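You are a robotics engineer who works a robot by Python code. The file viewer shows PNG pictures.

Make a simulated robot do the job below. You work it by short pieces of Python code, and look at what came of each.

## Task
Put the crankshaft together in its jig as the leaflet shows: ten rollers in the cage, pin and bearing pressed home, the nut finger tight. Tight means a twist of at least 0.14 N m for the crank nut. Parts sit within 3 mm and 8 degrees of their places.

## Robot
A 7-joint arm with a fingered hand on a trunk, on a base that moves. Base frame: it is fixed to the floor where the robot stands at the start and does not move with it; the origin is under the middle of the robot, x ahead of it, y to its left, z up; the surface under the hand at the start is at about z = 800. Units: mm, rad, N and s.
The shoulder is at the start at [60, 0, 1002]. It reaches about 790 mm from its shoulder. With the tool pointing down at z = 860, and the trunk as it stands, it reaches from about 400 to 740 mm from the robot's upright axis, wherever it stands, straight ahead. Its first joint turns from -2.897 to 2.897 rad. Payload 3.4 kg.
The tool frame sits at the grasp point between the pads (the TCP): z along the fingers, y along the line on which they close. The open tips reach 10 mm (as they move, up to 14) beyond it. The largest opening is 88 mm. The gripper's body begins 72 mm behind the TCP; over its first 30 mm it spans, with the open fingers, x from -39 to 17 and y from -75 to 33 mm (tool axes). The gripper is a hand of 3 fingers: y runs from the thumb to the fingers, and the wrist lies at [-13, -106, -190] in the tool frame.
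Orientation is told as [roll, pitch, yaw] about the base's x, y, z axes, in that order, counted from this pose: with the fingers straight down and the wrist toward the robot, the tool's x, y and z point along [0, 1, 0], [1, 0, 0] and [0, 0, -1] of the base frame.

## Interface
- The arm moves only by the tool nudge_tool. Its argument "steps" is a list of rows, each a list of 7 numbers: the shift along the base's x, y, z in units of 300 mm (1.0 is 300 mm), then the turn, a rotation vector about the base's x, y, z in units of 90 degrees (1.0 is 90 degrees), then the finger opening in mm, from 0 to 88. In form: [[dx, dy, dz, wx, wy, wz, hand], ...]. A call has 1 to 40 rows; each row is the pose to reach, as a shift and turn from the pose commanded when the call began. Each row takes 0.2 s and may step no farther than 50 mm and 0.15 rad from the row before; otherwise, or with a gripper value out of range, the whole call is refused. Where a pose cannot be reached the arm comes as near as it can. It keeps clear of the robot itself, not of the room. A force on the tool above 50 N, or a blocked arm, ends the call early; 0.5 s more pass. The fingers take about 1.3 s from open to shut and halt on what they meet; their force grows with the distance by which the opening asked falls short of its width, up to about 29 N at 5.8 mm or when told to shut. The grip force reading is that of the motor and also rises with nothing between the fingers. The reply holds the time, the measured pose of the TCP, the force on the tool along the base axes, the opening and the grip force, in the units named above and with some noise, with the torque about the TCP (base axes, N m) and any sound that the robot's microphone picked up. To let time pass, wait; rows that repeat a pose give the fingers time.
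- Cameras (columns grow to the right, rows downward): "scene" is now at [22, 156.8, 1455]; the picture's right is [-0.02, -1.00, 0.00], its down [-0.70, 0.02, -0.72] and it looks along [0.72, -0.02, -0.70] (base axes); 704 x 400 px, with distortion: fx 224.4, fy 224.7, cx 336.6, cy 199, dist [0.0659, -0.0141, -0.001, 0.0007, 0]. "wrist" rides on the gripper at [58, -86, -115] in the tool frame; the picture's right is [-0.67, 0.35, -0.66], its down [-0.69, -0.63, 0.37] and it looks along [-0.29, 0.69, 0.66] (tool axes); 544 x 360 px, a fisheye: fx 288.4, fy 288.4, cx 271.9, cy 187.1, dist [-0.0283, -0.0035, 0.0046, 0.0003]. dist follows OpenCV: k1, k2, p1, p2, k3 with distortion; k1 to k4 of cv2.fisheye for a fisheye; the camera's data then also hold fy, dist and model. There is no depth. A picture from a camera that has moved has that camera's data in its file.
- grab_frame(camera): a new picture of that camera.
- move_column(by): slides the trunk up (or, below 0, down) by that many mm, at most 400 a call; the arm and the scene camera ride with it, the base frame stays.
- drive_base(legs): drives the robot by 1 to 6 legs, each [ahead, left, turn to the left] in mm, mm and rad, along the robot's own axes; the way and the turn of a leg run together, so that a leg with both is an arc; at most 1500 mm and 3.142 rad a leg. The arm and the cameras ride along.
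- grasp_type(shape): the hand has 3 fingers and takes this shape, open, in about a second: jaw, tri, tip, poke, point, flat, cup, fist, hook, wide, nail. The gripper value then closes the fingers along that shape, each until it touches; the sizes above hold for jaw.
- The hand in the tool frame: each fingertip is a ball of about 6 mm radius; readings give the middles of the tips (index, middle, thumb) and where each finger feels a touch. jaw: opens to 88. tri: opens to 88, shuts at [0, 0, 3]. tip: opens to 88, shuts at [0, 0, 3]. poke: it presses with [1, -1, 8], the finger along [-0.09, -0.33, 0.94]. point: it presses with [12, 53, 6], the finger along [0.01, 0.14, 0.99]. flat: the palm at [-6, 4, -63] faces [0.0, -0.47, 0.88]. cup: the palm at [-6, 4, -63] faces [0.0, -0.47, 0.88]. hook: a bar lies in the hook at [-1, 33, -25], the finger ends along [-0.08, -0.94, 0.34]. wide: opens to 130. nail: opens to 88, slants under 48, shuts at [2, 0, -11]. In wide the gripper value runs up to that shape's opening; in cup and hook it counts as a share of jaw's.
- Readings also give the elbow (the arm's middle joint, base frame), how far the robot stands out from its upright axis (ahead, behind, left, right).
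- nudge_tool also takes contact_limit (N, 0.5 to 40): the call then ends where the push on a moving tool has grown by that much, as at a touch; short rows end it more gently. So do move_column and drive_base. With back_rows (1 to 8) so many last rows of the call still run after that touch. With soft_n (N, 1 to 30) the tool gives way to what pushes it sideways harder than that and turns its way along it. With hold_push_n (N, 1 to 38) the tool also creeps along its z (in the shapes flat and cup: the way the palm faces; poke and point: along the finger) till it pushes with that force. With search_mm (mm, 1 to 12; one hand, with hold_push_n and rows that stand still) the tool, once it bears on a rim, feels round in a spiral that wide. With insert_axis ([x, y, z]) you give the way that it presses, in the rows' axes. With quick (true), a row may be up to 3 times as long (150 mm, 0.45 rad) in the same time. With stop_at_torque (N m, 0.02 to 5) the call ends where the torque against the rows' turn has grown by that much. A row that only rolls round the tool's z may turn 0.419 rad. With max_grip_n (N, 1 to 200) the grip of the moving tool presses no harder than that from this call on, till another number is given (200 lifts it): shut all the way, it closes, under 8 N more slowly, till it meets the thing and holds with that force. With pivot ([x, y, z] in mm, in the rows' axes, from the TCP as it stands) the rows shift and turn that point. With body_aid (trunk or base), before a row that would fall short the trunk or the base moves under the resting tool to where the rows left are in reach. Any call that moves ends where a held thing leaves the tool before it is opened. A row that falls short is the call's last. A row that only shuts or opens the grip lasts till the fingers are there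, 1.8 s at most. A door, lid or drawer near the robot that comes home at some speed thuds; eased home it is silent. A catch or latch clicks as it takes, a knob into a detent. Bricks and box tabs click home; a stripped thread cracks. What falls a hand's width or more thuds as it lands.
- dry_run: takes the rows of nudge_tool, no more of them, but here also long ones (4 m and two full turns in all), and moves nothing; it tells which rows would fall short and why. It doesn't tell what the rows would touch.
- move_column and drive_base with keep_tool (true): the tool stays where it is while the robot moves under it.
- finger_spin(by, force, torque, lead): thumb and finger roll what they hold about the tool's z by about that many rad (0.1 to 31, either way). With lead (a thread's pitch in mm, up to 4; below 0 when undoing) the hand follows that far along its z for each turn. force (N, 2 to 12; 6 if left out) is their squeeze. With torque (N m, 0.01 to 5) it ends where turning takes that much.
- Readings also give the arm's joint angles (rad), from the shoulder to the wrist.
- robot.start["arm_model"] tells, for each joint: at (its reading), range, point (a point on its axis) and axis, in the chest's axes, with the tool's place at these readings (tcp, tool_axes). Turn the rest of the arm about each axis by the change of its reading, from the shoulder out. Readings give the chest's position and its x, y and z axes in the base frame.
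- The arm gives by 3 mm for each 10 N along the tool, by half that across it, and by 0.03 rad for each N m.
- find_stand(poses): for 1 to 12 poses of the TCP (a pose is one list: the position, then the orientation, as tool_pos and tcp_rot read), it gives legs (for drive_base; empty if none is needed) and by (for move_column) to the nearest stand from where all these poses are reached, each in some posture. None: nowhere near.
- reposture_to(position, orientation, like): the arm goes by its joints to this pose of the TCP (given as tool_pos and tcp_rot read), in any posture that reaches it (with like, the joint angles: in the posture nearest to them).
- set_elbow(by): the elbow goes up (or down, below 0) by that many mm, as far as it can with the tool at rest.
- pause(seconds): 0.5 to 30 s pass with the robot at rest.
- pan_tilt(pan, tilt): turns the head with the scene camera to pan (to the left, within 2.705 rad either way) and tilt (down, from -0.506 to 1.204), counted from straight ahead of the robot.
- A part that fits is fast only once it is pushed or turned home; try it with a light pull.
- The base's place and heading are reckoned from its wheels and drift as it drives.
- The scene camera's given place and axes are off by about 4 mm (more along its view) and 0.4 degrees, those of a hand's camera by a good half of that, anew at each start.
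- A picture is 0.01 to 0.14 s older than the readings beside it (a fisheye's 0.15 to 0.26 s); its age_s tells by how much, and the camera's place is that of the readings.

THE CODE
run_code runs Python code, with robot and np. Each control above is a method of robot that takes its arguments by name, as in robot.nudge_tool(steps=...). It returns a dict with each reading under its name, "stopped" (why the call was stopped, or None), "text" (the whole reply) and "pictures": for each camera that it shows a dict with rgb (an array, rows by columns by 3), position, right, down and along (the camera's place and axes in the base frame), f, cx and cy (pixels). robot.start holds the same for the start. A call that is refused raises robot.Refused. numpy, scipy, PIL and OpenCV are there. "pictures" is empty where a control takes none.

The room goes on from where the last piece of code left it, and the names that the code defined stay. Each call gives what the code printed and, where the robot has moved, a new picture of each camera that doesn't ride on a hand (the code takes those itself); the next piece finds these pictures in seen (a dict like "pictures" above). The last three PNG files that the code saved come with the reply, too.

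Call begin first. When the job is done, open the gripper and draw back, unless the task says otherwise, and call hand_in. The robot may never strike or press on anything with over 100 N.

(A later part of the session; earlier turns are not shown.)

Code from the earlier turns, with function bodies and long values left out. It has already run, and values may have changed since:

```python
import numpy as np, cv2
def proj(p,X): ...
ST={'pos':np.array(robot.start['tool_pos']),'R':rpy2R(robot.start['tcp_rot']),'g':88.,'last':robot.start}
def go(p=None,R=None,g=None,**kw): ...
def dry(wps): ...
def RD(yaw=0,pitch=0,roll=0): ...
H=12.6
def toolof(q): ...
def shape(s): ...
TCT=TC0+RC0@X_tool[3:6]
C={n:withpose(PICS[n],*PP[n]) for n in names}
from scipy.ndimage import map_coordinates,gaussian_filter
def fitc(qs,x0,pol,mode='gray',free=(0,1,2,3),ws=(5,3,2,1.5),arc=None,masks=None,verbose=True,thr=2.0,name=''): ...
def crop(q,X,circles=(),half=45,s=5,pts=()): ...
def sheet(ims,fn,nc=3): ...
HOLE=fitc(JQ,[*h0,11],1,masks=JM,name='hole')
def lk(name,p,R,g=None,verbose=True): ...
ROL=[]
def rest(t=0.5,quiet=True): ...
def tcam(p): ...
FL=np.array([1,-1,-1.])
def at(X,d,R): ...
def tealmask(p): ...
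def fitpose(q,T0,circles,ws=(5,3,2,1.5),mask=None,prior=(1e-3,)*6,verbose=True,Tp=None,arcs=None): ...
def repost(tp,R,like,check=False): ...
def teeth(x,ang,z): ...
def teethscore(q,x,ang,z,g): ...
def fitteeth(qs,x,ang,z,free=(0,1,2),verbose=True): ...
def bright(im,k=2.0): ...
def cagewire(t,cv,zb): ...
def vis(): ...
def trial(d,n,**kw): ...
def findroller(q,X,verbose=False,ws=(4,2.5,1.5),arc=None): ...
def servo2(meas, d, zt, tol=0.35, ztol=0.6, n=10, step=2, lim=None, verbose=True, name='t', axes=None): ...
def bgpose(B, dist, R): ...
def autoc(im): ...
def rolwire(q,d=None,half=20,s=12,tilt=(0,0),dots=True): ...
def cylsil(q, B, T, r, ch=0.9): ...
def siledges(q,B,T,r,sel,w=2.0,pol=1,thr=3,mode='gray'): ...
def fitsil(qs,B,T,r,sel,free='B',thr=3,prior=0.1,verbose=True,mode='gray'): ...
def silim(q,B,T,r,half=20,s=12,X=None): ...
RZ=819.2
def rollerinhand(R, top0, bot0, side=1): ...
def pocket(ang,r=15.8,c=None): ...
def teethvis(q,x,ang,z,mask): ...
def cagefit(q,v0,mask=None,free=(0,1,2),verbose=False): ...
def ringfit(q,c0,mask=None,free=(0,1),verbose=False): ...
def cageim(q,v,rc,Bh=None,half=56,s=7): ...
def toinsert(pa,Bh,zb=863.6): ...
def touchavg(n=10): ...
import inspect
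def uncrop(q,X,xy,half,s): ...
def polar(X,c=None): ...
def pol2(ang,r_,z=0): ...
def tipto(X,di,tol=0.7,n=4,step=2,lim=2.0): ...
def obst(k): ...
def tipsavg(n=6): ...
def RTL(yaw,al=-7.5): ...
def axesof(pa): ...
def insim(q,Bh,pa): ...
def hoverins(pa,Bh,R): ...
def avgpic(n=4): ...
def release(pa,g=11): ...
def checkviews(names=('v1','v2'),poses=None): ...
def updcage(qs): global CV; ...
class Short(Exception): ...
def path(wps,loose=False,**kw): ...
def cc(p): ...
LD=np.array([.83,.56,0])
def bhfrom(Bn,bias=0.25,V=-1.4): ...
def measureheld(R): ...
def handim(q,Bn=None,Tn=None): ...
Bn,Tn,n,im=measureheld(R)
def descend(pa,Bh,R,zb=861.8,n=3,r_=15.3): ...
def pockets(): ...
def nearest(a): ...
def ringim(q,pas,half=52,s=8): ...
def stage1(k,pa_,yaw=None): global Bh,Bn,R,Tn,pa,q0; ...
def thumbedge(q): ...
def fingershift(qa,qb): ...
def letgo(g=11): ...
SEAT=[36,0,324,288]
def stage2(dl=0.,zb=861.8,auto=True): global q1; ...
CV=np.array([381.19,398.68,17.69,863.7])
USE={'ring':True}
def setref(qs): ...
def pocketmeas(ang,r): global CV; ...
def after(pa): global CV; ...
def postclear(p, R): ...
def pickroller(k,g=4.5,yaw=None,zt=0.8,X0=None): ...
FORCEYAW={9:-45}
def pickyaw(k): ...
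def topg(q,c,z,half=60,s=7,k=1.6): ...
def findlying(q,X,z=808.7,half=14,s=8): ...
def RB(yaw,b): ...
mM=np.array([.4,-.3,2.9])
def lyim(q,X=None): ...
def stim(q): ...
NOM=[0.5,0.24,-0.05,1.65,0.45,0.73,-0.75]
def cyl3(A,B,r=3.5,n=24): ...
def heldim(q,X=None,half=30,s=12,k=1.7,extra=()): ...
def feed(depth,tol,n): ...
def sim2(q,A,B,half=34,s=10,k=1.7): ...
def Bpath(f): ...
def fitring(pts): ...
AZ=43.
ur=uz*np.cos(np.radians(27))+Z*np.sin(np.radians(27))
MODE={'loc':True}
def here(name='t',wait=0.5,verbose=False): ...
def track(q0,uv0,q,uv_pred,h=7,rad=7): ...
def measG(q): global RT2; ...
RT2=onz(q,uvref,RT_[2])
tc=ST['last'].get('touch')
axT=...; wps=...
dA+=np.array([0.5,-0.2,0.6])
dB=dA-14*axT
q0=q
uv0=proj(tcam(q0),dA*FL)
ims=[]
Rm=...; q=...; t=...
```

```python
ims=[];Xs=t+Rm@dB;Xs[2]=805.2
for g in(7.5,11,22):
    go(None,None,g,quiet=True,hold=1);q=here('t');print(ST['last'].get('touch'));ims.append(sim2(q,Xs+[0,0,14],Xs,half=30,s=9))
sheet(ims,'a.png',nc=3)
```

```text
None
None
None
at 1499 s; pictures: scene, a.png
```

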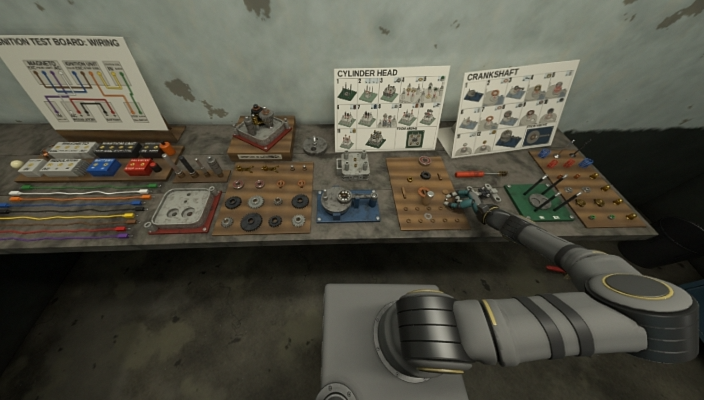

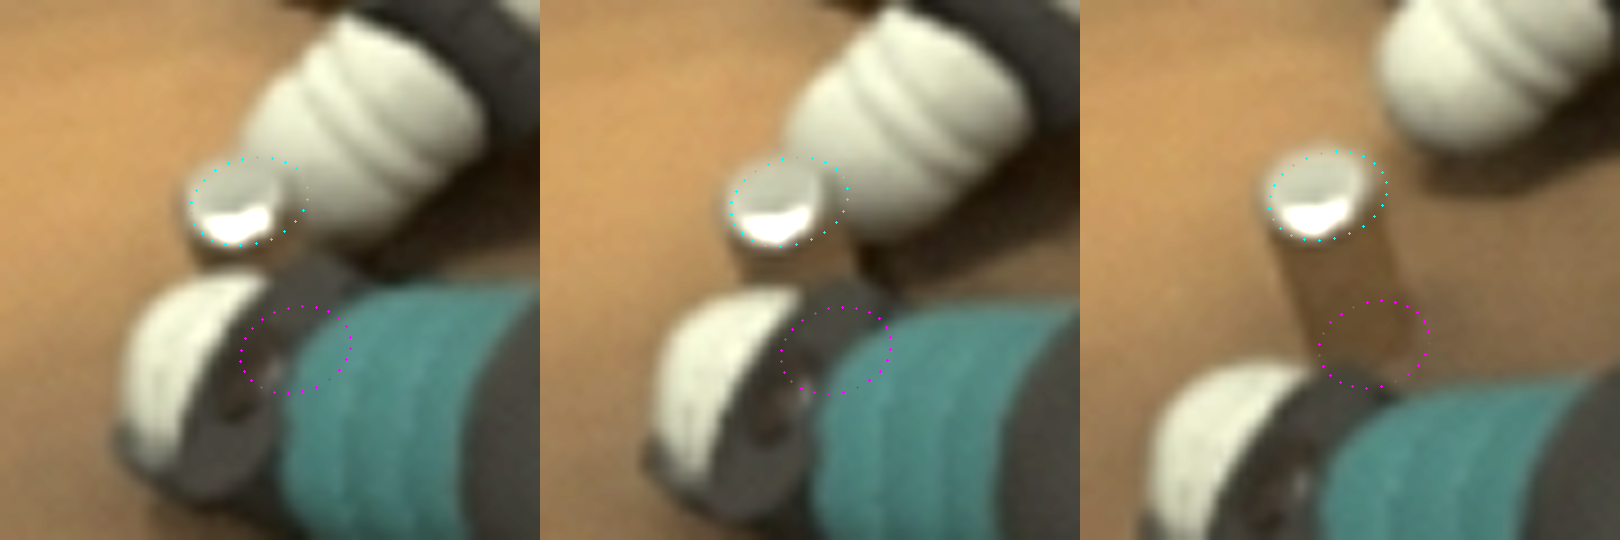

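```python
go(ST['pos']+[0,0,14]+ST['R']@[0,0,-8],quiet=True,step=3)
go(ST['pos']+[0,0,80],quiet=True,step=15)
r=path([(np.array([470,60,1060]),RB(-15,10),None)],quiet=True,step=20,astep=0.08);print(r['joint angles'])
r=repost([500,90,1060],RD(0),NOM)
pa=nearest(66)
for y,al in[(pa+34-180,-3.5),(pa+34-180,0),(pa+50-180,-3.5),(pa+34,-6),(pa+20,-6)]:
    Rr=RTL(y,al);print(round(y),round(postclear(np.r_[pocket(pa,15.3,CV)[:2],876.5],Rr),1))
```

```text
[1.038, 0.108, 0.454, 1.719, -2.882, -0.719, 2.929]
q1 [ 0.417  0.178 -0.087  1.607  0.277  0.75  -0.433] 0.02 zmin 1059.6089370434963 a max 567.49814041938
stopped=None | clock=1508.8 | tool_pos=[500.5, 91.8, 1061.2] | tcp_rot=[-0.002, -0.002, 0.003] | ft_force=[-0.1, 0.6, -0.7] | ft_torque=[-0.01, 0.02, 0.03] | finger_gap=23.4 | grip_force=0.1 
[0.489, 0.176, -0.005, 1.607, 0.253, 0.745, -0.417]
-81 6.5
-81 10.6
-65 8.3
99 17.3
85 17.4
at 1509 s; pictures: scene
```

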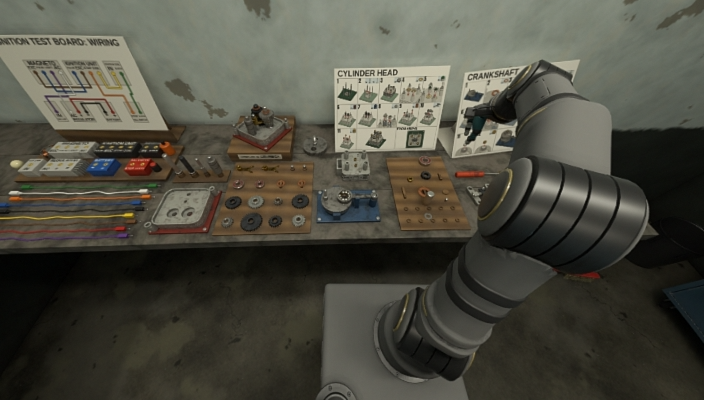

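```python
go([476,51,930],RD(15),18,quiet=True,step=30)
ROL[8]=np.array([475.3,51.2,RZ]);FORCEYAW[8]=15
dry([(np.array([385,412,915]),RTL(90),None),(np.array([388,412,877]),RTL(90),None)])
USE['ring']=True
ok=stage1(8,66,yaw=nearest(66)+26,al=-6);print(ok)
if ok:print(fingershift(C['h'],q0),cagefit(q0,CV),ST['last']['joint angles'])
```

```text
every row is in reach
fingertips at the last pose, as now bent (base frame): [[388.0, 430.0, 875.0], [395.0, 407.0, 915.0], [388.0, 400.0, 872.0]]
pocket 65.42206946653613 yaw 91.42206946653613
yaw 15 roller at [475.407  51.405] vs [475.3  51.2]
pick err [0.4  0.11 0.32] True
top in tool [0.3  0.14 0.53] axis [-0.007 -0.101  0.995]
tips [[1.1, 6.5, 2.8], [-0.1, -9.8, 2.5]] touch [[1.0, 2.0, 3.2], [0.0, -5.3, 3.2]] gap 5.1 grip 2.4
tips [[1.1, 6.5, 2.8], [-0.1, -9.8, 2.5]] touch [[0.8, 1.8, 3.2], [-0.3, -4.8, 2.9]] gap 5.1 grip 2.6
sil B [ -1.427   0.266 -14.457] T [-0.159  0.859 -0.529] r 3.5 n 17 rms 0.22
lateral bottom exp -0.96 meas -1.21 top exp -0.09 meas -0.83 n 17
tips [[1.1, 6.5, 2.8], [-0.1, -9.8, 2.5]] touch [[0.0, 2.3, 3.4], [-0.1, -5.6, 3.1]] gap 5.1 grip 2.4
V -2.12 Bh [ 0.39 -2.29 14.46]
post clearance on the way 23.1 at depth 16.5
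  err [ 1.59 -0.84 -5.92];  err [-1.69 -1.46  0.42];  err [-0.54 -0.09 -0.06]; ok
  err [-0.33  0.26 -4.19];  err [-0.06  0.24 -0.18]; ok
tang,rad,z err 0.15748511077950417 0.1926486256330336 -0.17959950197007402 cage [381.825 397.22   11.422 863.7  ] 0.9602161986448876
tips [[1.1, 6.5, 2.8], [-0.1, -9.8, 2.5]] touch [[0.6, 2.4, 2.8], [0.5, -5.4, 2.6]] gap 5.1 grip 2.9
True
[[1.0, 0.0, 0.0], [0.96, 0.0, 0.0]] (array([381.712, 397.983,  11.168, 863.7  ]), np.float64(2.1331701061906765)) [0.384, 0.531, 0.504, 1.861, 0.728, 0.764, -1.874]
at 1541 s; pictures: scene, a.png
```

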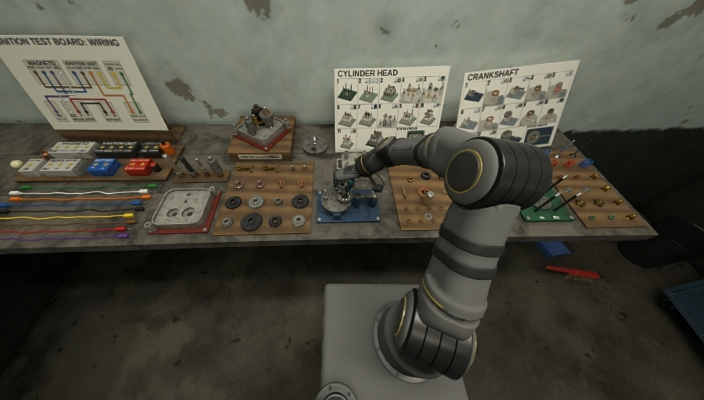

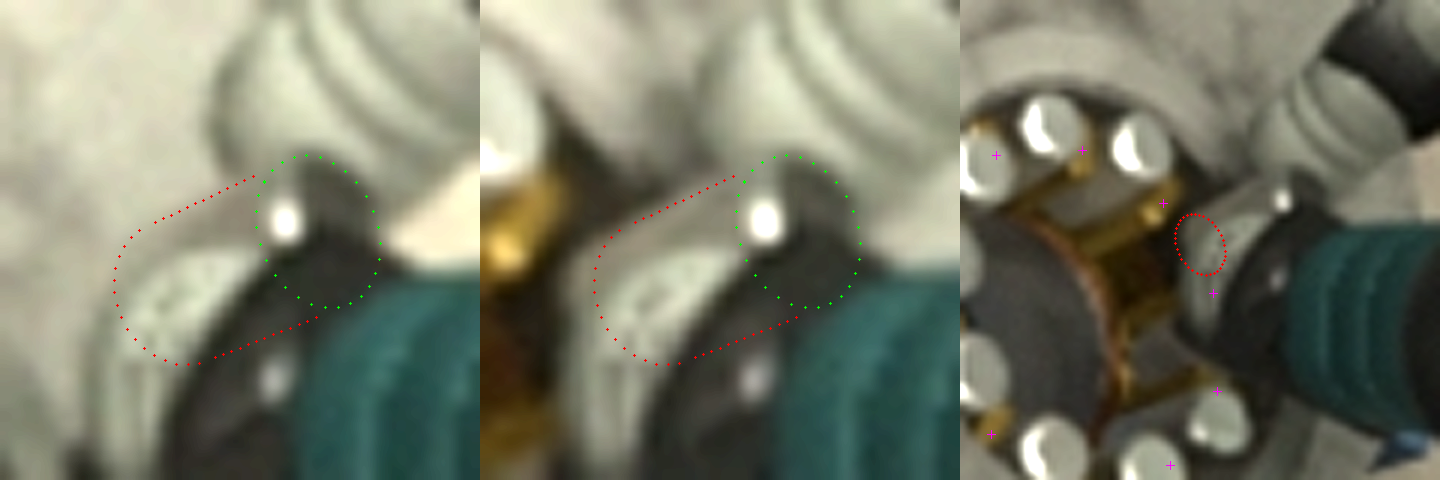

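```python
import matplotlib
```

```text
Traceback (most recent call last):
  File "code199", line 1, in <module>
    import matplotlib
ModuleNotFoundError: No module named 'matplotlib'
at 1541 s; pictures: none, as the robot has not moved
```

```python
def edgeprof(q,Bn,Tn,zs=(13.5,12,10.5,9)):
    t=tcam(q);g=q['rgb'].astype(float).mean(2)
    for z in zs:
        f=(z-Tn[2])/(Bn[2]-Tn[2]);c=Tn+(Bn-Tn)*f;d=np.arange(-1.5,2.6,0.5)
        uv=proj(t,(c+LD*(3.5+d[:,None]))*FL);print(z,map_coordinates(g,[uv[:,1],uv[:,0]],order=3).round(0))
print('offsets',np.arange(-1.5,2.6,0.5));edgeprof(C['h'],Bn,Tn);edgeprof(q0,Bn,Tn)
```

```text
offsets [-1.5 -1.  -0.5  0.   0.5  1.   1.5  2.   2.5]
13.5 [57. 59. 61. 65. 70. 72. 73. 72. 73.]
12 [53. 55. 59. 64. 70. 73. 73. 75. 74.]
10.5 [49. 52. 56. 63. 71. 73. 73. 74. 73.]
9 [49. 51. 56. 62. 69. 72. 73. 73. 73.]
13.5 [54. 53. 51. 40. 26. 20. 21. 23. 24.]
12 [52. 51. 51. 42. 27. 20. 26. 31. 38.]
10.5 [48. 49. 51. 44. 29. 22. 27. 33. 38.]
9 [48. 48. 52. 49. 37. 32. 35. 41. 44.]
at 1541 s; pictures: none, as the robot has not moved
```

```python
held,ok=stage2(-0.05)
```

```text
err [-0.25  0.12 -3.45];stopped=stopped in row 3: the force on the tool changed by as much as was asked; the commanded pose now lies on the row's line, as far along as the tool got | clock=1542.7 | tool_pos=[388.5, 414.1, 875.9] | tcp_rot=[0.001, -0.1, 1.595] | ft_force=[-0.1, 0.1, 1.4] | ft_torque=[0.0, 0.01, -0.04] | finger_gap=5.0 | grip_force=2.5 {"joints allow a turn about the tool's z of": [6.283, -2.443], 'stopped in row 3': "the force on the tool changed by as much as was asked; the commanded pose now lies on the row's line, as far along as the tool got"}
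 stopped [-0.667  1.097 -0.162]
tang,rad,z err [ 1.06  0.72 -0.16] cage [381.21  397.942  11.422 863.7  ] 1.0 None [0.02, -0.39, 0.92]
held False ok False [[0.97, 1.0, -2.5], [1.0, 0.5, -0.75]]
at 1543 s; pictures: scene, a.png
```

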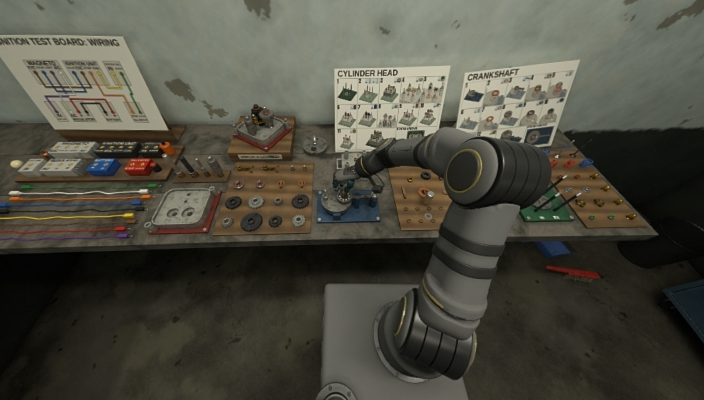

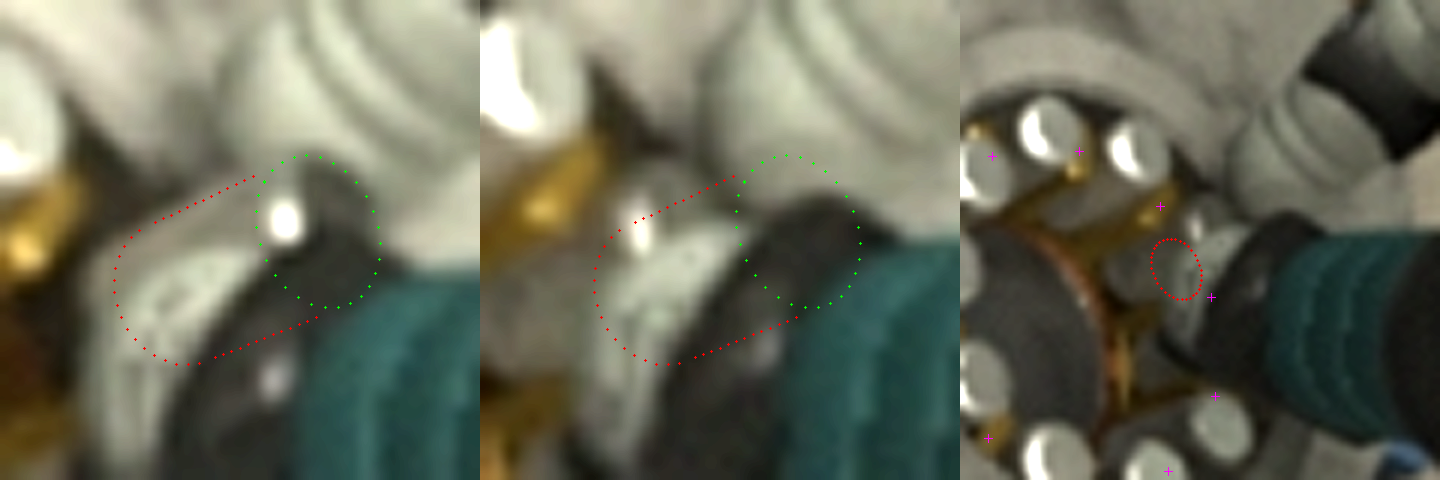

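```python
z0=ST['pos'][2]
for i in range(3):
    r=go(np.r_[ST['pos'][:2],z0+34],step=4,quiet=True)
    if not r['stopped']:break
go(None,None,18,quiet=True);CV=USE['cv'].copy();SEAT.append(66)
qs=[lk('v2',[402,402,910],RD(55)),lk('v1',[385,385,900],RD(H)),lk('v3',[455,350,905],RD(H))];updcage(qs[:2]);setref(qs[:2])
sheet([ringim(q,SEAT,half=48,s=6) for q in qs],'a.png',nc=3)
```

```text
loc 148 [-0.382 -1.752  0.137 -0.032  0.242  0.441] 0.25
loc 581 [ 0.619 -0.387 -0.125  0.961 -0.061 -0.139] 0.14
loc 703 [ 0.284  0.739 -0.262 -0.21   0.588  1.246] 0.13
[(array([380.35, 397.89,  12.01, 863.7 ]), np.float64(4.7)), (array([380.36, 397.62,  12.14, 863.7 ]), np.float64(3.9))]
ring [379.78 397.37 867.3 ] cage [380.35 397.77  12.07 863.7 ]
at 1557 s; pictures: scene, a.png
```

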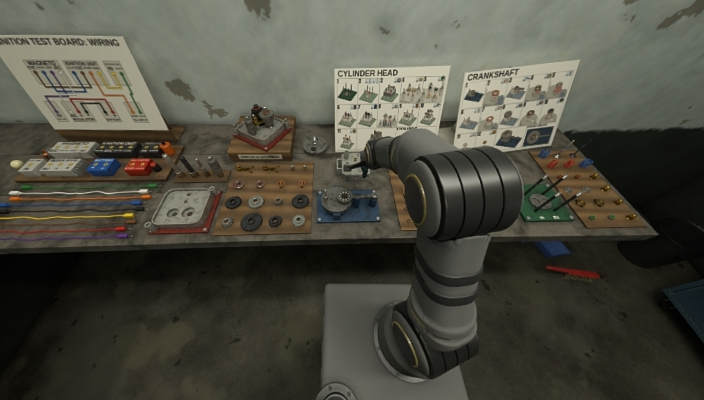

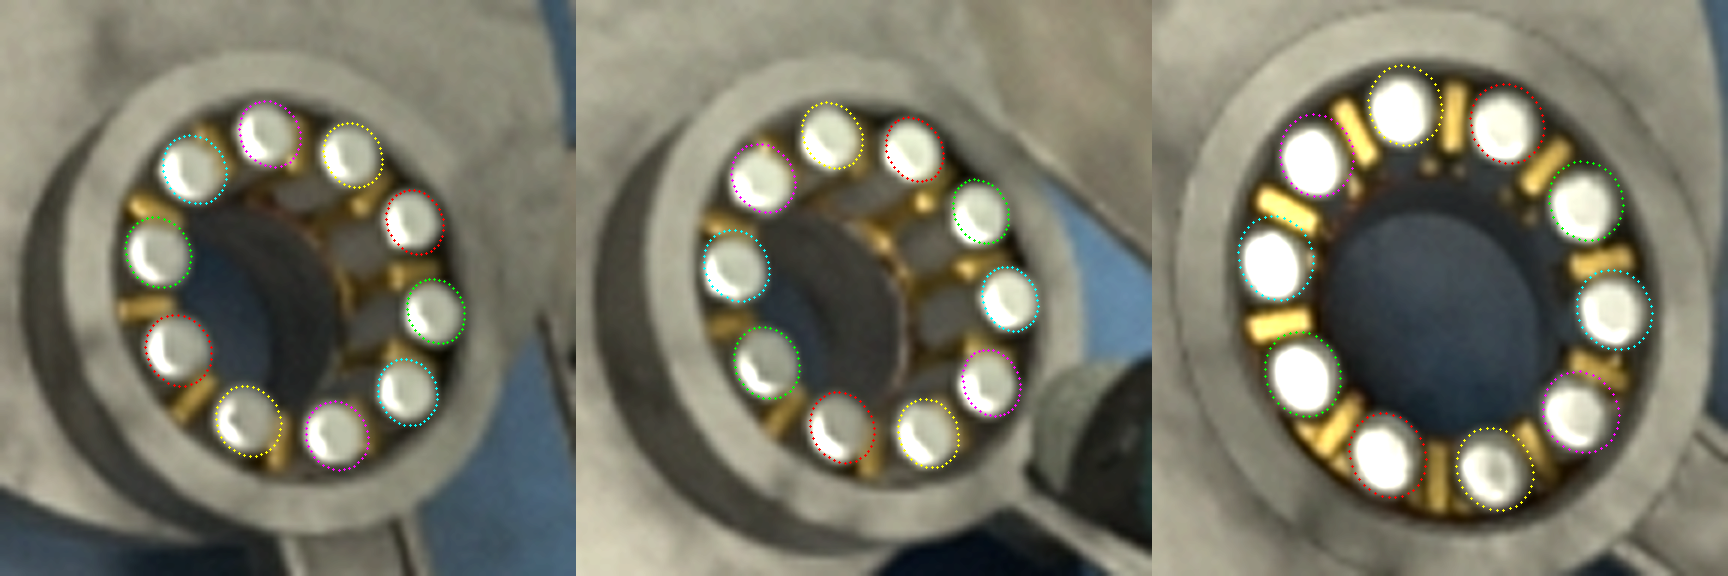

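```python
go([460,300,960],RD(H),quiet=True,step=30)
for s in('tri','jaw'):
    shape(s)
    for g in(44,24):
        go(None,None,g,quiet=True,hold=2);r=rest(0.5);print(s,g,r['finger_gap'],r['fingertips'])
shape('tri');go(None,None,44,quiet=True)
PIN=np.array([449.4,119.7,863.6])
go([480,110,950],RD(H),quiet=True,step=30)
qa=lk('p1',[490,100,930],RD(H));qb=lk('p2',[462,118,905],RD(H))
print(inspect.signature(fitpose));
x=fitc([qa,qb],[*PIN,9.75],-1,'gray',ws=(3,2,1.5),masks=[tealmask(qa),tealmask(qb)])
sheet([bright(crop(q,PIN,[x,[*x[:2],x[2]-2.25,12],[*x[:2],805.2,12]],half=60,s=6),1.4) for q in(qa,qb)],'a.png',nc=2);print(ST['last']['joint angles'])
```

```text
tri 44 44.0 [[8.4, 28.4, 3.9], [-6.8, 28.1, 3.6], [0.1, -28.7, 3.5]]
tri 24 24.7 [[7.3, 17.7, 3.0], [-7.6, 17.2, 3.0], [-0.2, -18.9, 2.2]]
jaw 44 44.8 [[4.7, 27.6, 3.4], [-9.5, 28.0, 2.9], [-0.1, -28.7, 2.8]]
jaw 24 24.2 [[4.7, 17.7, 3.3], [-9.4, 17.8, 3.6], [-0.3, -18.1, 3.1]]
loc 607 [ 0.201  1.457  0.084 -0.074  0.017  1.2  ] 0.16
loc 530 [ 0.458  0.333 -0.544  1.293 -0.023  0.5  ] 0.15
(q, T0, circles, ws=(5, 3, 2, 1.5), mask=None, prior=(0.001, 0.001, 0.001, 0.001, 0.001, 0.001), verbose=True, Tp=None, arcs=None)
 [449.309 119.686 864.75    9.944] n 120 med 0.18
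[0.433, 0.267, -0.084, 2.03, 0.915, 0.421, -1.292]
at 1576 s; pictures: scene, a.png
```

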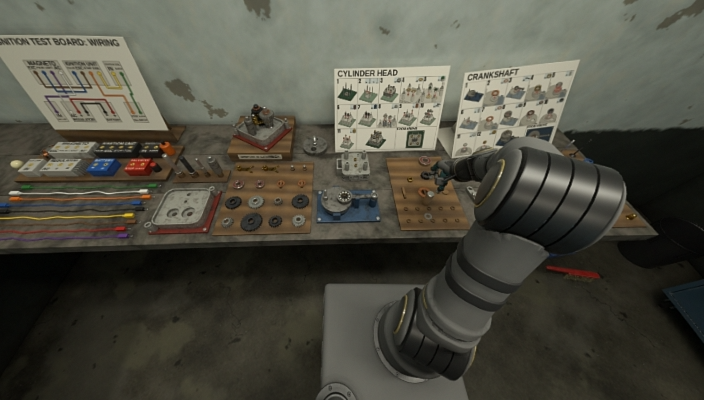

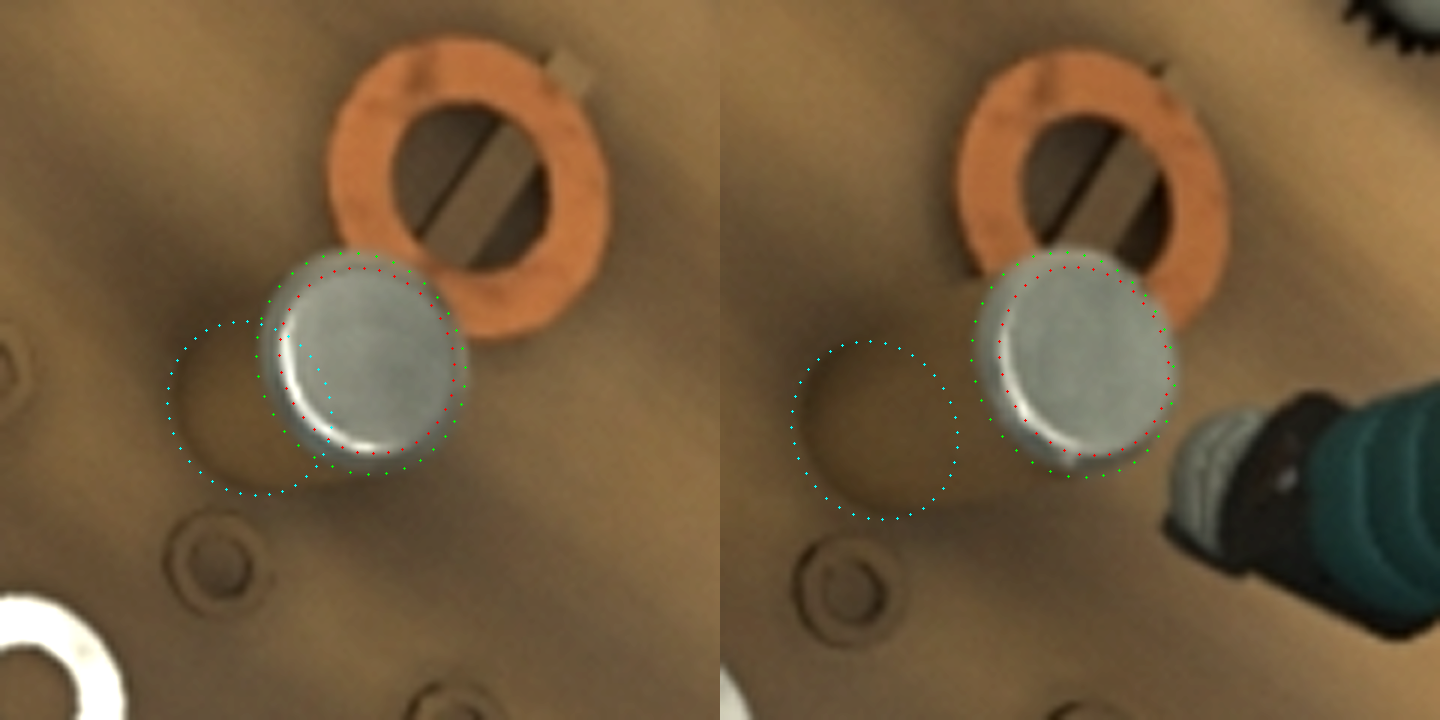

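```python
PIN=np.array([449.3,119.7,864.2]);dP=np.array([-0.3,0.6,0]);R=RD(H)
go(at(np.r_[PIN[:2],885],dP,R),R,42,quiet=True,step=10)
q,X,e,ok=servo2(lambda q:PIN,dP,872,tol=0.8,ztol=1.5,n=4,step=5,lim=3.)
q,X,e,ok=servo2(lambda q:PIN,dP,857.5,tol=0.5,ztol=0.8,n=8,step=4,lim=3.)
ims=[bright(crop(q,PIN,[[*PIN,9.9]],half=60,s=5),1.6)]
if ok:
    t,Rm=toolof(q);dTop=Rm.T@(PIN-t);print(dTop)
    r=go(None,None,12,max_grip_n=12,hold=5,quiet=True);r=rest(0.5);print(r['finger_gap'],r['grip_force'],r['fingertips'],r.get('touch'),r['mean force'])
    q=here('t');ims.append(bright(crop(q,PIN,[[*PIN,9.9]],half=60,s=5),1.6))
    go(ST['pos']+[0,0,25],step=4,quiet=True);r=rest(1.0);print(r['finger_gap'],r['grip_force'],r['fingertips'],r.get('touch'),r['mean force'])
    q=here('t');t,Rm=toolof(q);ims.append(bright(crop(q,t+Rm@dTop,[[*(t+Rm@dTop),9.9],[*(t+Rm@(dTop+[0,0,57])),12]],half=60,s=5),1.6))
sheet(ims,'a.png',nc=3)
```

```text
err [  0.04  -0.57 -14.82];  err [0.05 0.27 0.83]; ok
  err [  0.2    0.25 -13.87];  err [-0.08  0.63  0.32];  err [-0.22  0.76 -0.05];  err [ 0.22 -0.5   0.62];  err [-0.15 -0.05 -1.06];  err [ 0.1  -0.28 -0.88];  err [ 0.41 -0.22  0.23]; ok
[-0.588  0.944 -6.935]
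18.4 11.9 [[7.8, 12.7, 3.0], [-6.9, 14.1, 2.8], [-0.9, -16.4, 1.3]] [[5.3, 10.2, 3.4], [-5.7, 11.0, 3.1], [-0.6, -11.7, 1.3]] [0.26, -0.08, -0.28]
18.4 12.2 [[7.8, 12.7, 3.0], [-6.9, 14.1, 2.8], [-0.9, -16.4, 1.3]] [[4.6, 10.8, 3.0], [-5.0, 11.2, 2.6], [-0.1, -12.7, 1.5]] [0.16, 0.22, -2.15]
at 1593 s; pictures: scene, a.png
```

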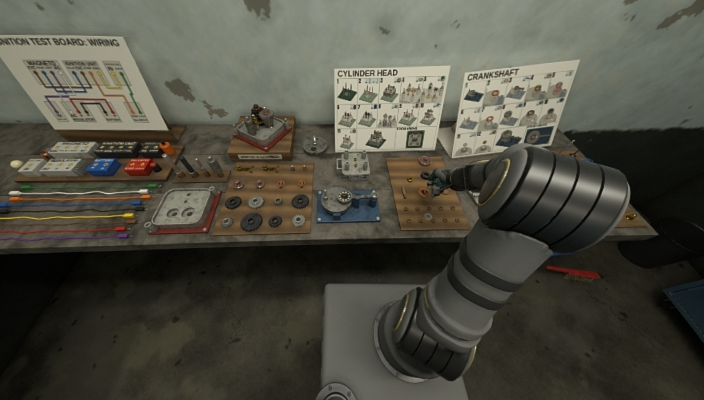

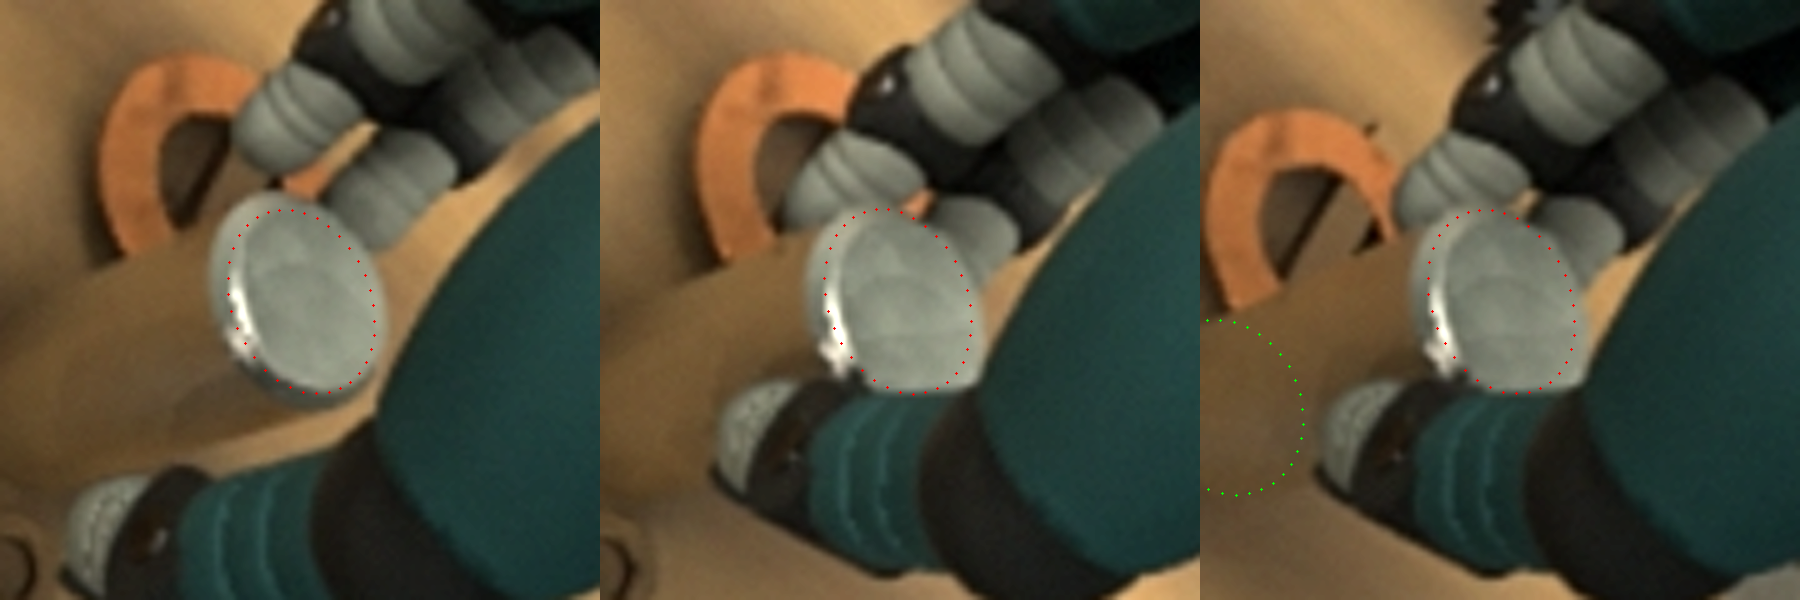

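```python
path([(ST['pos']+[0,0,80],None,None),(np.array([385,385,965]),None,None)],quiet=True,step=20)
q=here('h');t=tcam(q);print(ST['last']['joint angles'],ST['last'].get('touch'))
Tp=np.array([-0.3,-0.3,-6.9]);Bp=Tp+[0,0,58]
go([372,405,945],quiet=True,step=8);q2=here('h2')
sheet([silim(tcam(k),(Bp-[0,0,2.2])*FL,(Tp+[0,0,2.2])*FL,12,half=70,s=6,X=[0,0,-22]) for k in(q,q2)],'a.png',nc=2)
```

```text
[0.119, -0.033, 0.442, 2.169, -0.433, 0.415, 0.66] [[4.8, 10.4, 2.7], [-5.6, 11.2, 2.9], [-0.4, -12.3, 1.7]]
at 1599 s; pictures: scene, a.png
```

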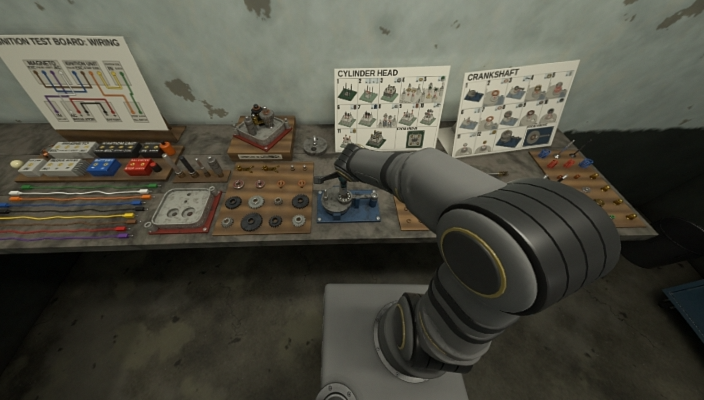

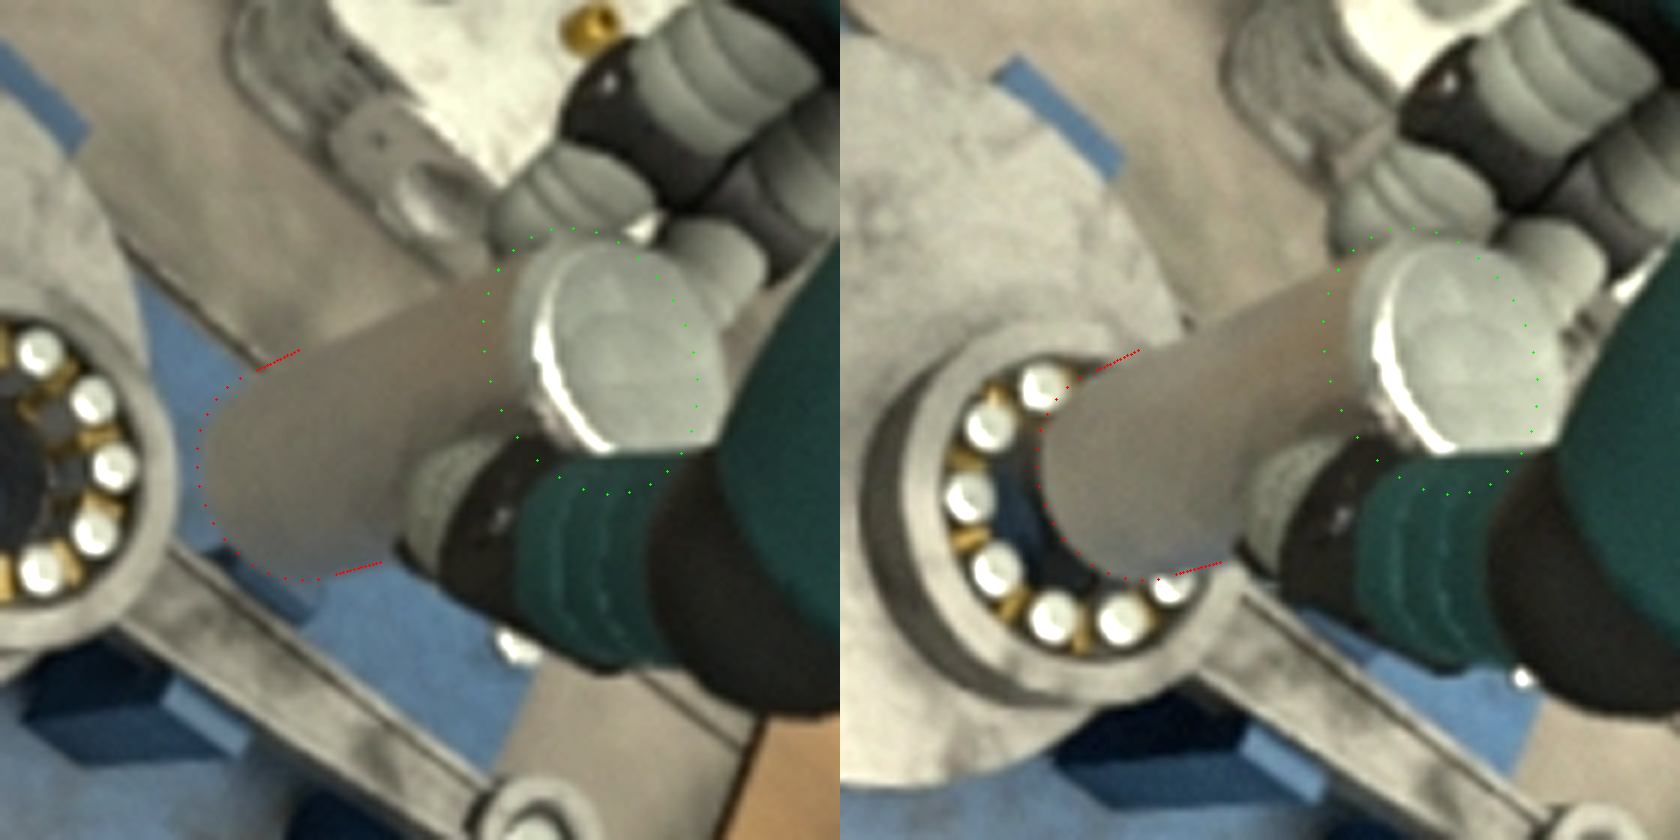

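```python
def pinfit(q,B0,T0,zarc=49.9):
    t=tcam(q);B=np.r_[B0[:2],zarc+0.9];Bf,Tf,r_,n=fitsil([t],B*FL,T0*FL,12,lambda K:K[:,0]!=0,thr=3,prior=0.02)
    return Bf*FL,Tf*FL,silim(t,Bf,Tf,12,half=70,s=6,X=[0,0,-22])
def bgfor(X,dz,R,d):   # TCP so that tool point d is seen against X, dz above it
    v=R@(d-TCT);v/=-v[2];return np.array(X,float)-v*dz-R@d
pB=bgfor([356,420,850],28,R,np.array([0,0,50.]));print(pB)
path([(np.r_[pB[:2],945],None,None),(pB,None,None)],quiet=True,step=8)
q=here('h');Bp,Tp2,im=pinfit(q,np.array([-.8,1,0]),np.array([-.4,-.3,-5.5]))
x=fitc([tcam(q)],[-.3,.3,7.7,9.9],-1,'gray',free=(0,1),ws=(3,2,1.5),masks=[tealmask(q)]);print('top',x[:3]*FL)
sheet([im],'a.png',nc=1)
```

```text
[339.617 426.201 928.   ]
sil B [ -1.648  -0.012 -50.8  ] T [-0.729  0.572  5.5  ] r 12 n 34 rms 0.2
 [-1.118  0.653  7.7    9.9  ] n 51 med 0.24
top [-1.118 -0.653 -7.7  ]
at 1602 s; pictures: scene, a.png
```

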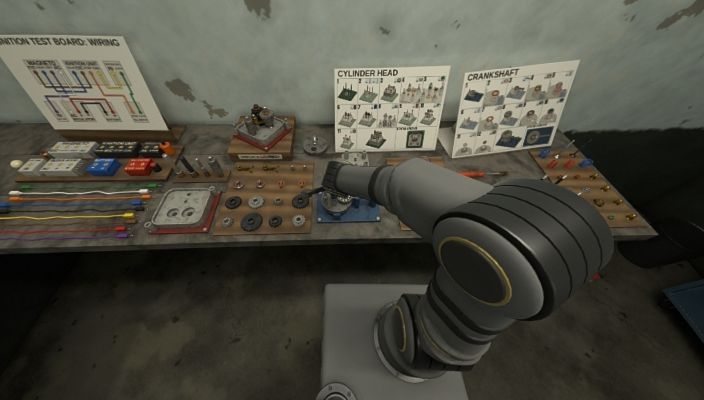

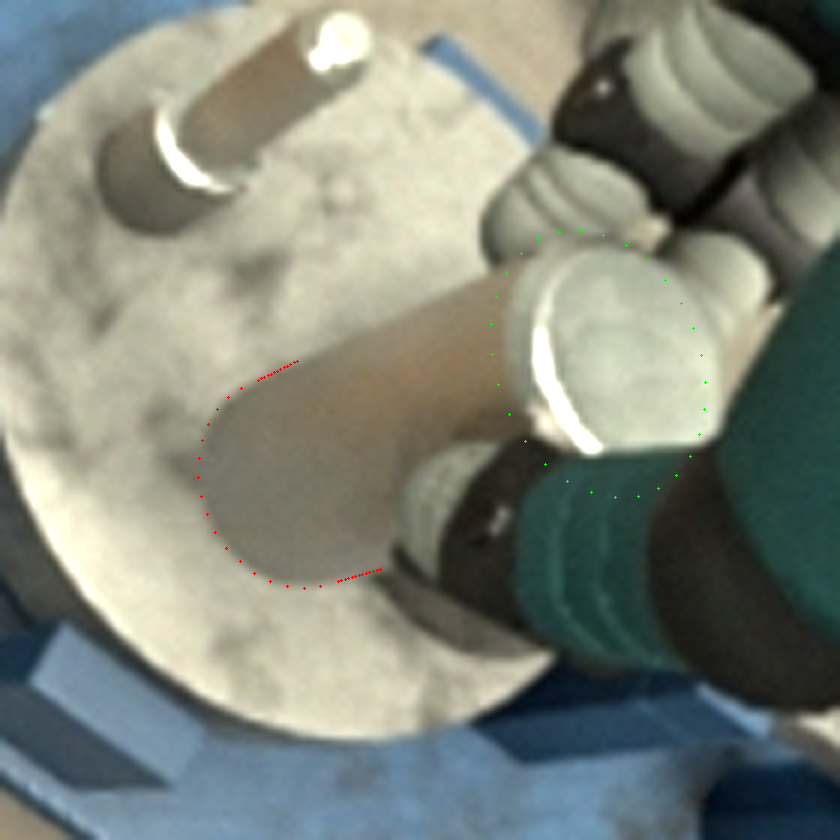

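```python
dPB=np.array([-1.6,0.0,52.1]);TG=np.array([380.5,397.9,850.])
path([(np.r_[ST['pos'][:2],932],None,None),(at([*TG[:2],880],dPB,R),None,None)],quiet=True,step=8)
q,X,e,ok=servo2(lambda q:TG,dPB,869.5+52.1,tol=0.45,ztol=0.8,n=8,step=3,lim=3.)
def pinim(q):
    t,Rm=toolof(q);return bright(crop(q,[*TG[:2],872],[[*(t+Rm@(dPB-[0,0,2.2])),12],[*TG[:2],867.3,20.3]],half=60,s=5),1.7)
ims=[pinim(q)]
for zb in(862,855):
    q,X,e,ok2=servo2(lambda q:TG,dPB,zb+52.1,tol=1.0,ztol=1.2,n=1,step=1.5,lim=3.);print(ST['last']['mean force'],ST['last']['ft_torque']);ims.append(pinim(q))
    if abs(e[2])>1.5:break
sheet(ims,'a.png',nc=3)
```

```text
err [ -1.21   1.13 -11.26];  err [ 0.2  -0.6  -0.55];  err [-0.15  0.25  0.76]; ok
  err [-0.16  0.29 -6.73];  err [ 0.68  1.   -0.36]; not reached
[-0.39, 0.19, -1.94] [-0.01, 0.02, -0.04]
  err [ 0.69  1.04 -7.35];  err [ 0.81  0.05 -0.44]; ok
[-0.12, -0.3, -1.96] [0.02, -0.01, 0.03]
at 1613 s; pictures: scene, a.png
```

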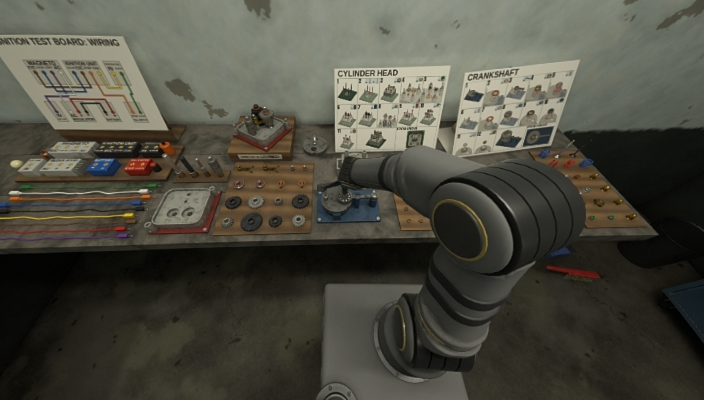

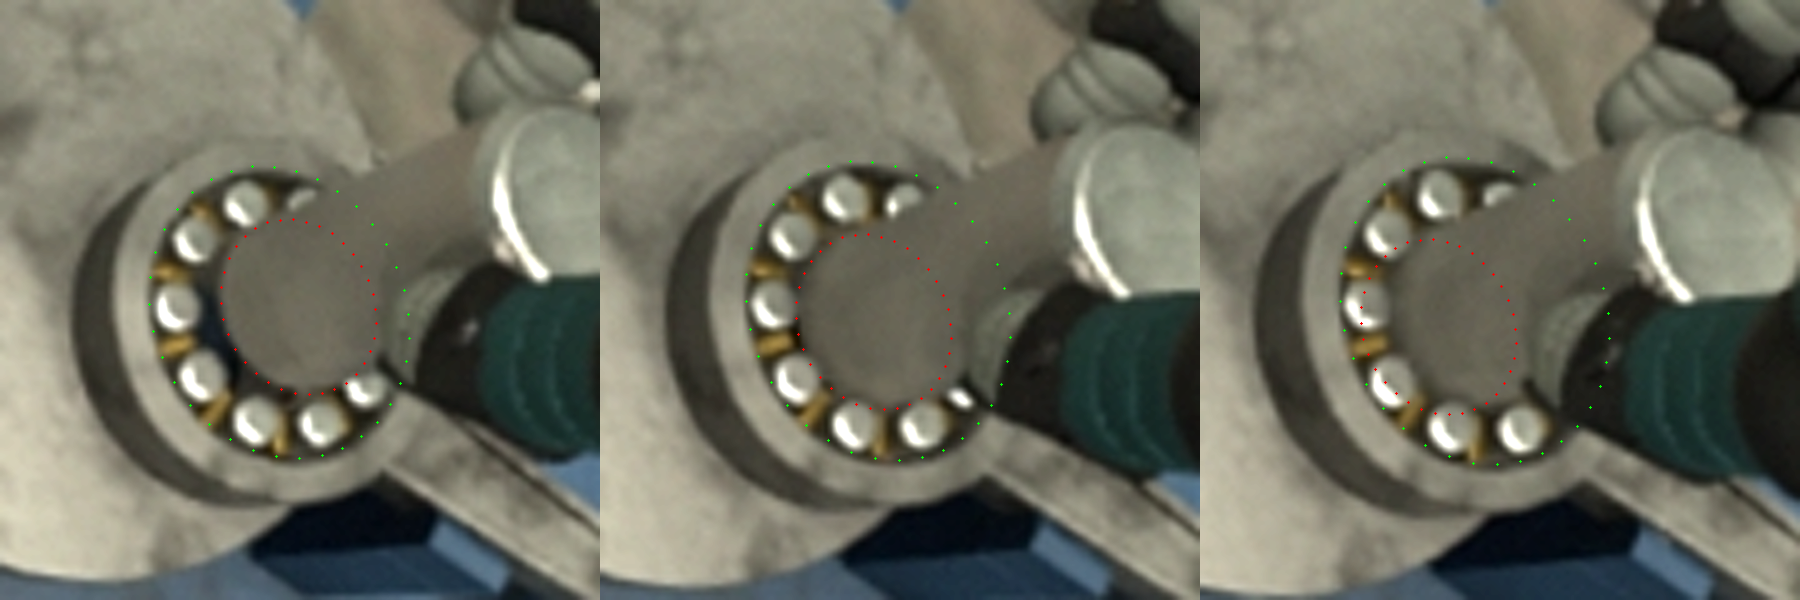

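```python
ims=[]
for zb in(847,839,831):
    q,X,e,ok2=servo2(lambda q:TG,dPB,zb+52.1,tol=1.0,ztol=1.2,n=1,step=1.5,lim=4.);t,Rm=toolof(q);print('bottom',(t+Rm@dPB).round(1),ST['last']['mean force'],ST['last']['ft_torque'],ST['last'].get('touch'));ims.append(pinim(q))
    if abs(e[2])>1.5:break
sheet(ims,'a.png',nc=len(ims))
```

```text
err [ 0.69  0.04 -8.43];  err [-1.67 -0.84  0.93]; not reached
bottom [382.2 398.7 846.1] [0.73, 0.03, -1.82] [-0.01, -0.05, -0.03] [[5.2, 10.2, 6.2], [-3.3, 12.1, 8.5], [0.8, -10.4, 2.0]]
  err [-1.24 -1.03 -7.5 ];stopped=stopped in row 5: the force on the tool changed by as much as was asked; the commanded pose now lies on the row's line, as far along as the tool got | clock=1617.7 | tool_pos=[378.6, 401.6, 897.5] | tcp_rot=[0.003, -0.002, 0.226] | ft_force=[0.0, 2.4, -2.1] | ft_torque=[0.05, -0.04, 0.03] | finger_gap=12.2 | grip_force=9.9 {'touch': [[4.0, 8.8, 7.7], [-5.4, 11.9, 9.1], [-0.1, -10.1, 1.9]], "joints allow a turn about the tool's z of": [3.142, -0.175], 'stopped in row 5': "the force on the tool changed by as much as was asked; the commanded pose now lies on the row's line, as far along as the tool got"}
 stopped [ 0.205 -0.626 -6.17 ]
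bottom [380.3 398.5 845.2] [-0.07, 1.89, -1.37] [-0.01, -0.02, 0.01] [[4.9, 5.7, 4.0], [-3.9, 12.0, 9.2], [-0.8, -10.2, 1.4]]
at 1618 s; pictures: scene, a.png
```

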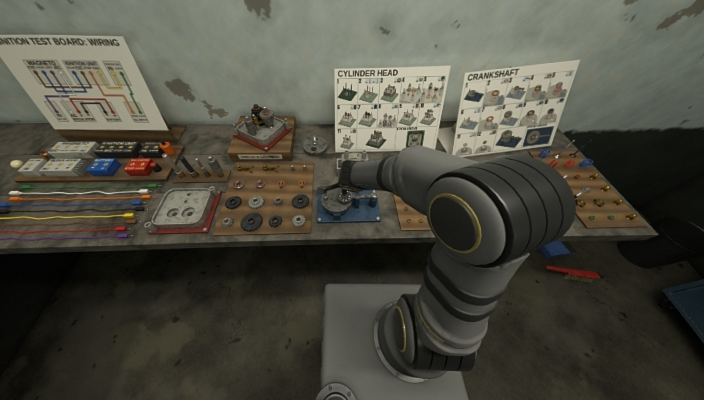

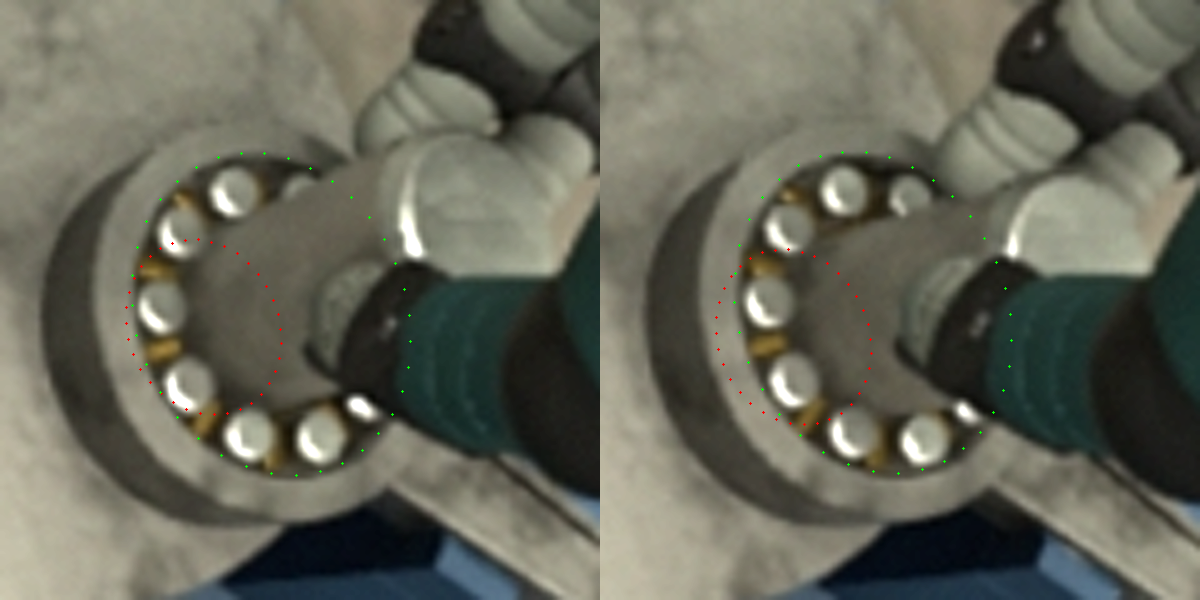

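```python
q=here('t');print(ST['last']['text'])
t,Rm=toolof(q)
ims=[bright(crop(tcam(k),[0,0,-8],half=60,s=7),1.7) for k in(C['h'],q)]
ims[1]=bright(crop(q,t+Rm@[0,0,8],[[*HOLE[:2],867.3,12],[*HOLE[:2],903,12],[*HOLE[:2],905.2,9.9]],half=60,s=7),1.7)
sheet(ims,'a.png',nc=2)
```

```text
clock: 1618.7
tool_pos: [379.3, 403.2, 898.0]
tcp_rot: [0.001, -0.004, 0.226]
ft_force: [0.3, 2.3, 0.5]
mean force: [0.25, 1.97, 0.48]
ft_torque: [-0.01, -0.01, 0.02]
finger_gap: 10.3
grip_force: 0.8
shape: tri
fingertips: [[6.9, 7.2, 3.4], [-7.1, 13.2, 3.8], [1.0, -13.1, 2.0]]
touch: [-, [-4.4, 11.5, 9.1], [0.6, -10.4, 2.0]]
joint angles: [0.012, 0.157, 0.414, 2.222, -1.077, 0.316, 1.332]
elbow: [87.1, 217.4, 1286.4]
trunk travel left (down, up): [-506.0, 84.0]
robot x, y, heading: [-38.5, 177.5, 0.212]
stands out: [501.0, 270.0, 279.0, 271.0]
chest position: [-38.5, 177.3, 1032.5]
chest axes: [[0.9778, 0.2094, 0.0003], [-0.2094, 0.9778, -0.0009], [-0.0005, 0.0008, 1.0]]
head pan, tilt: [0.0, 0.949]
at 1619 s; pictures: scene, a.png
```

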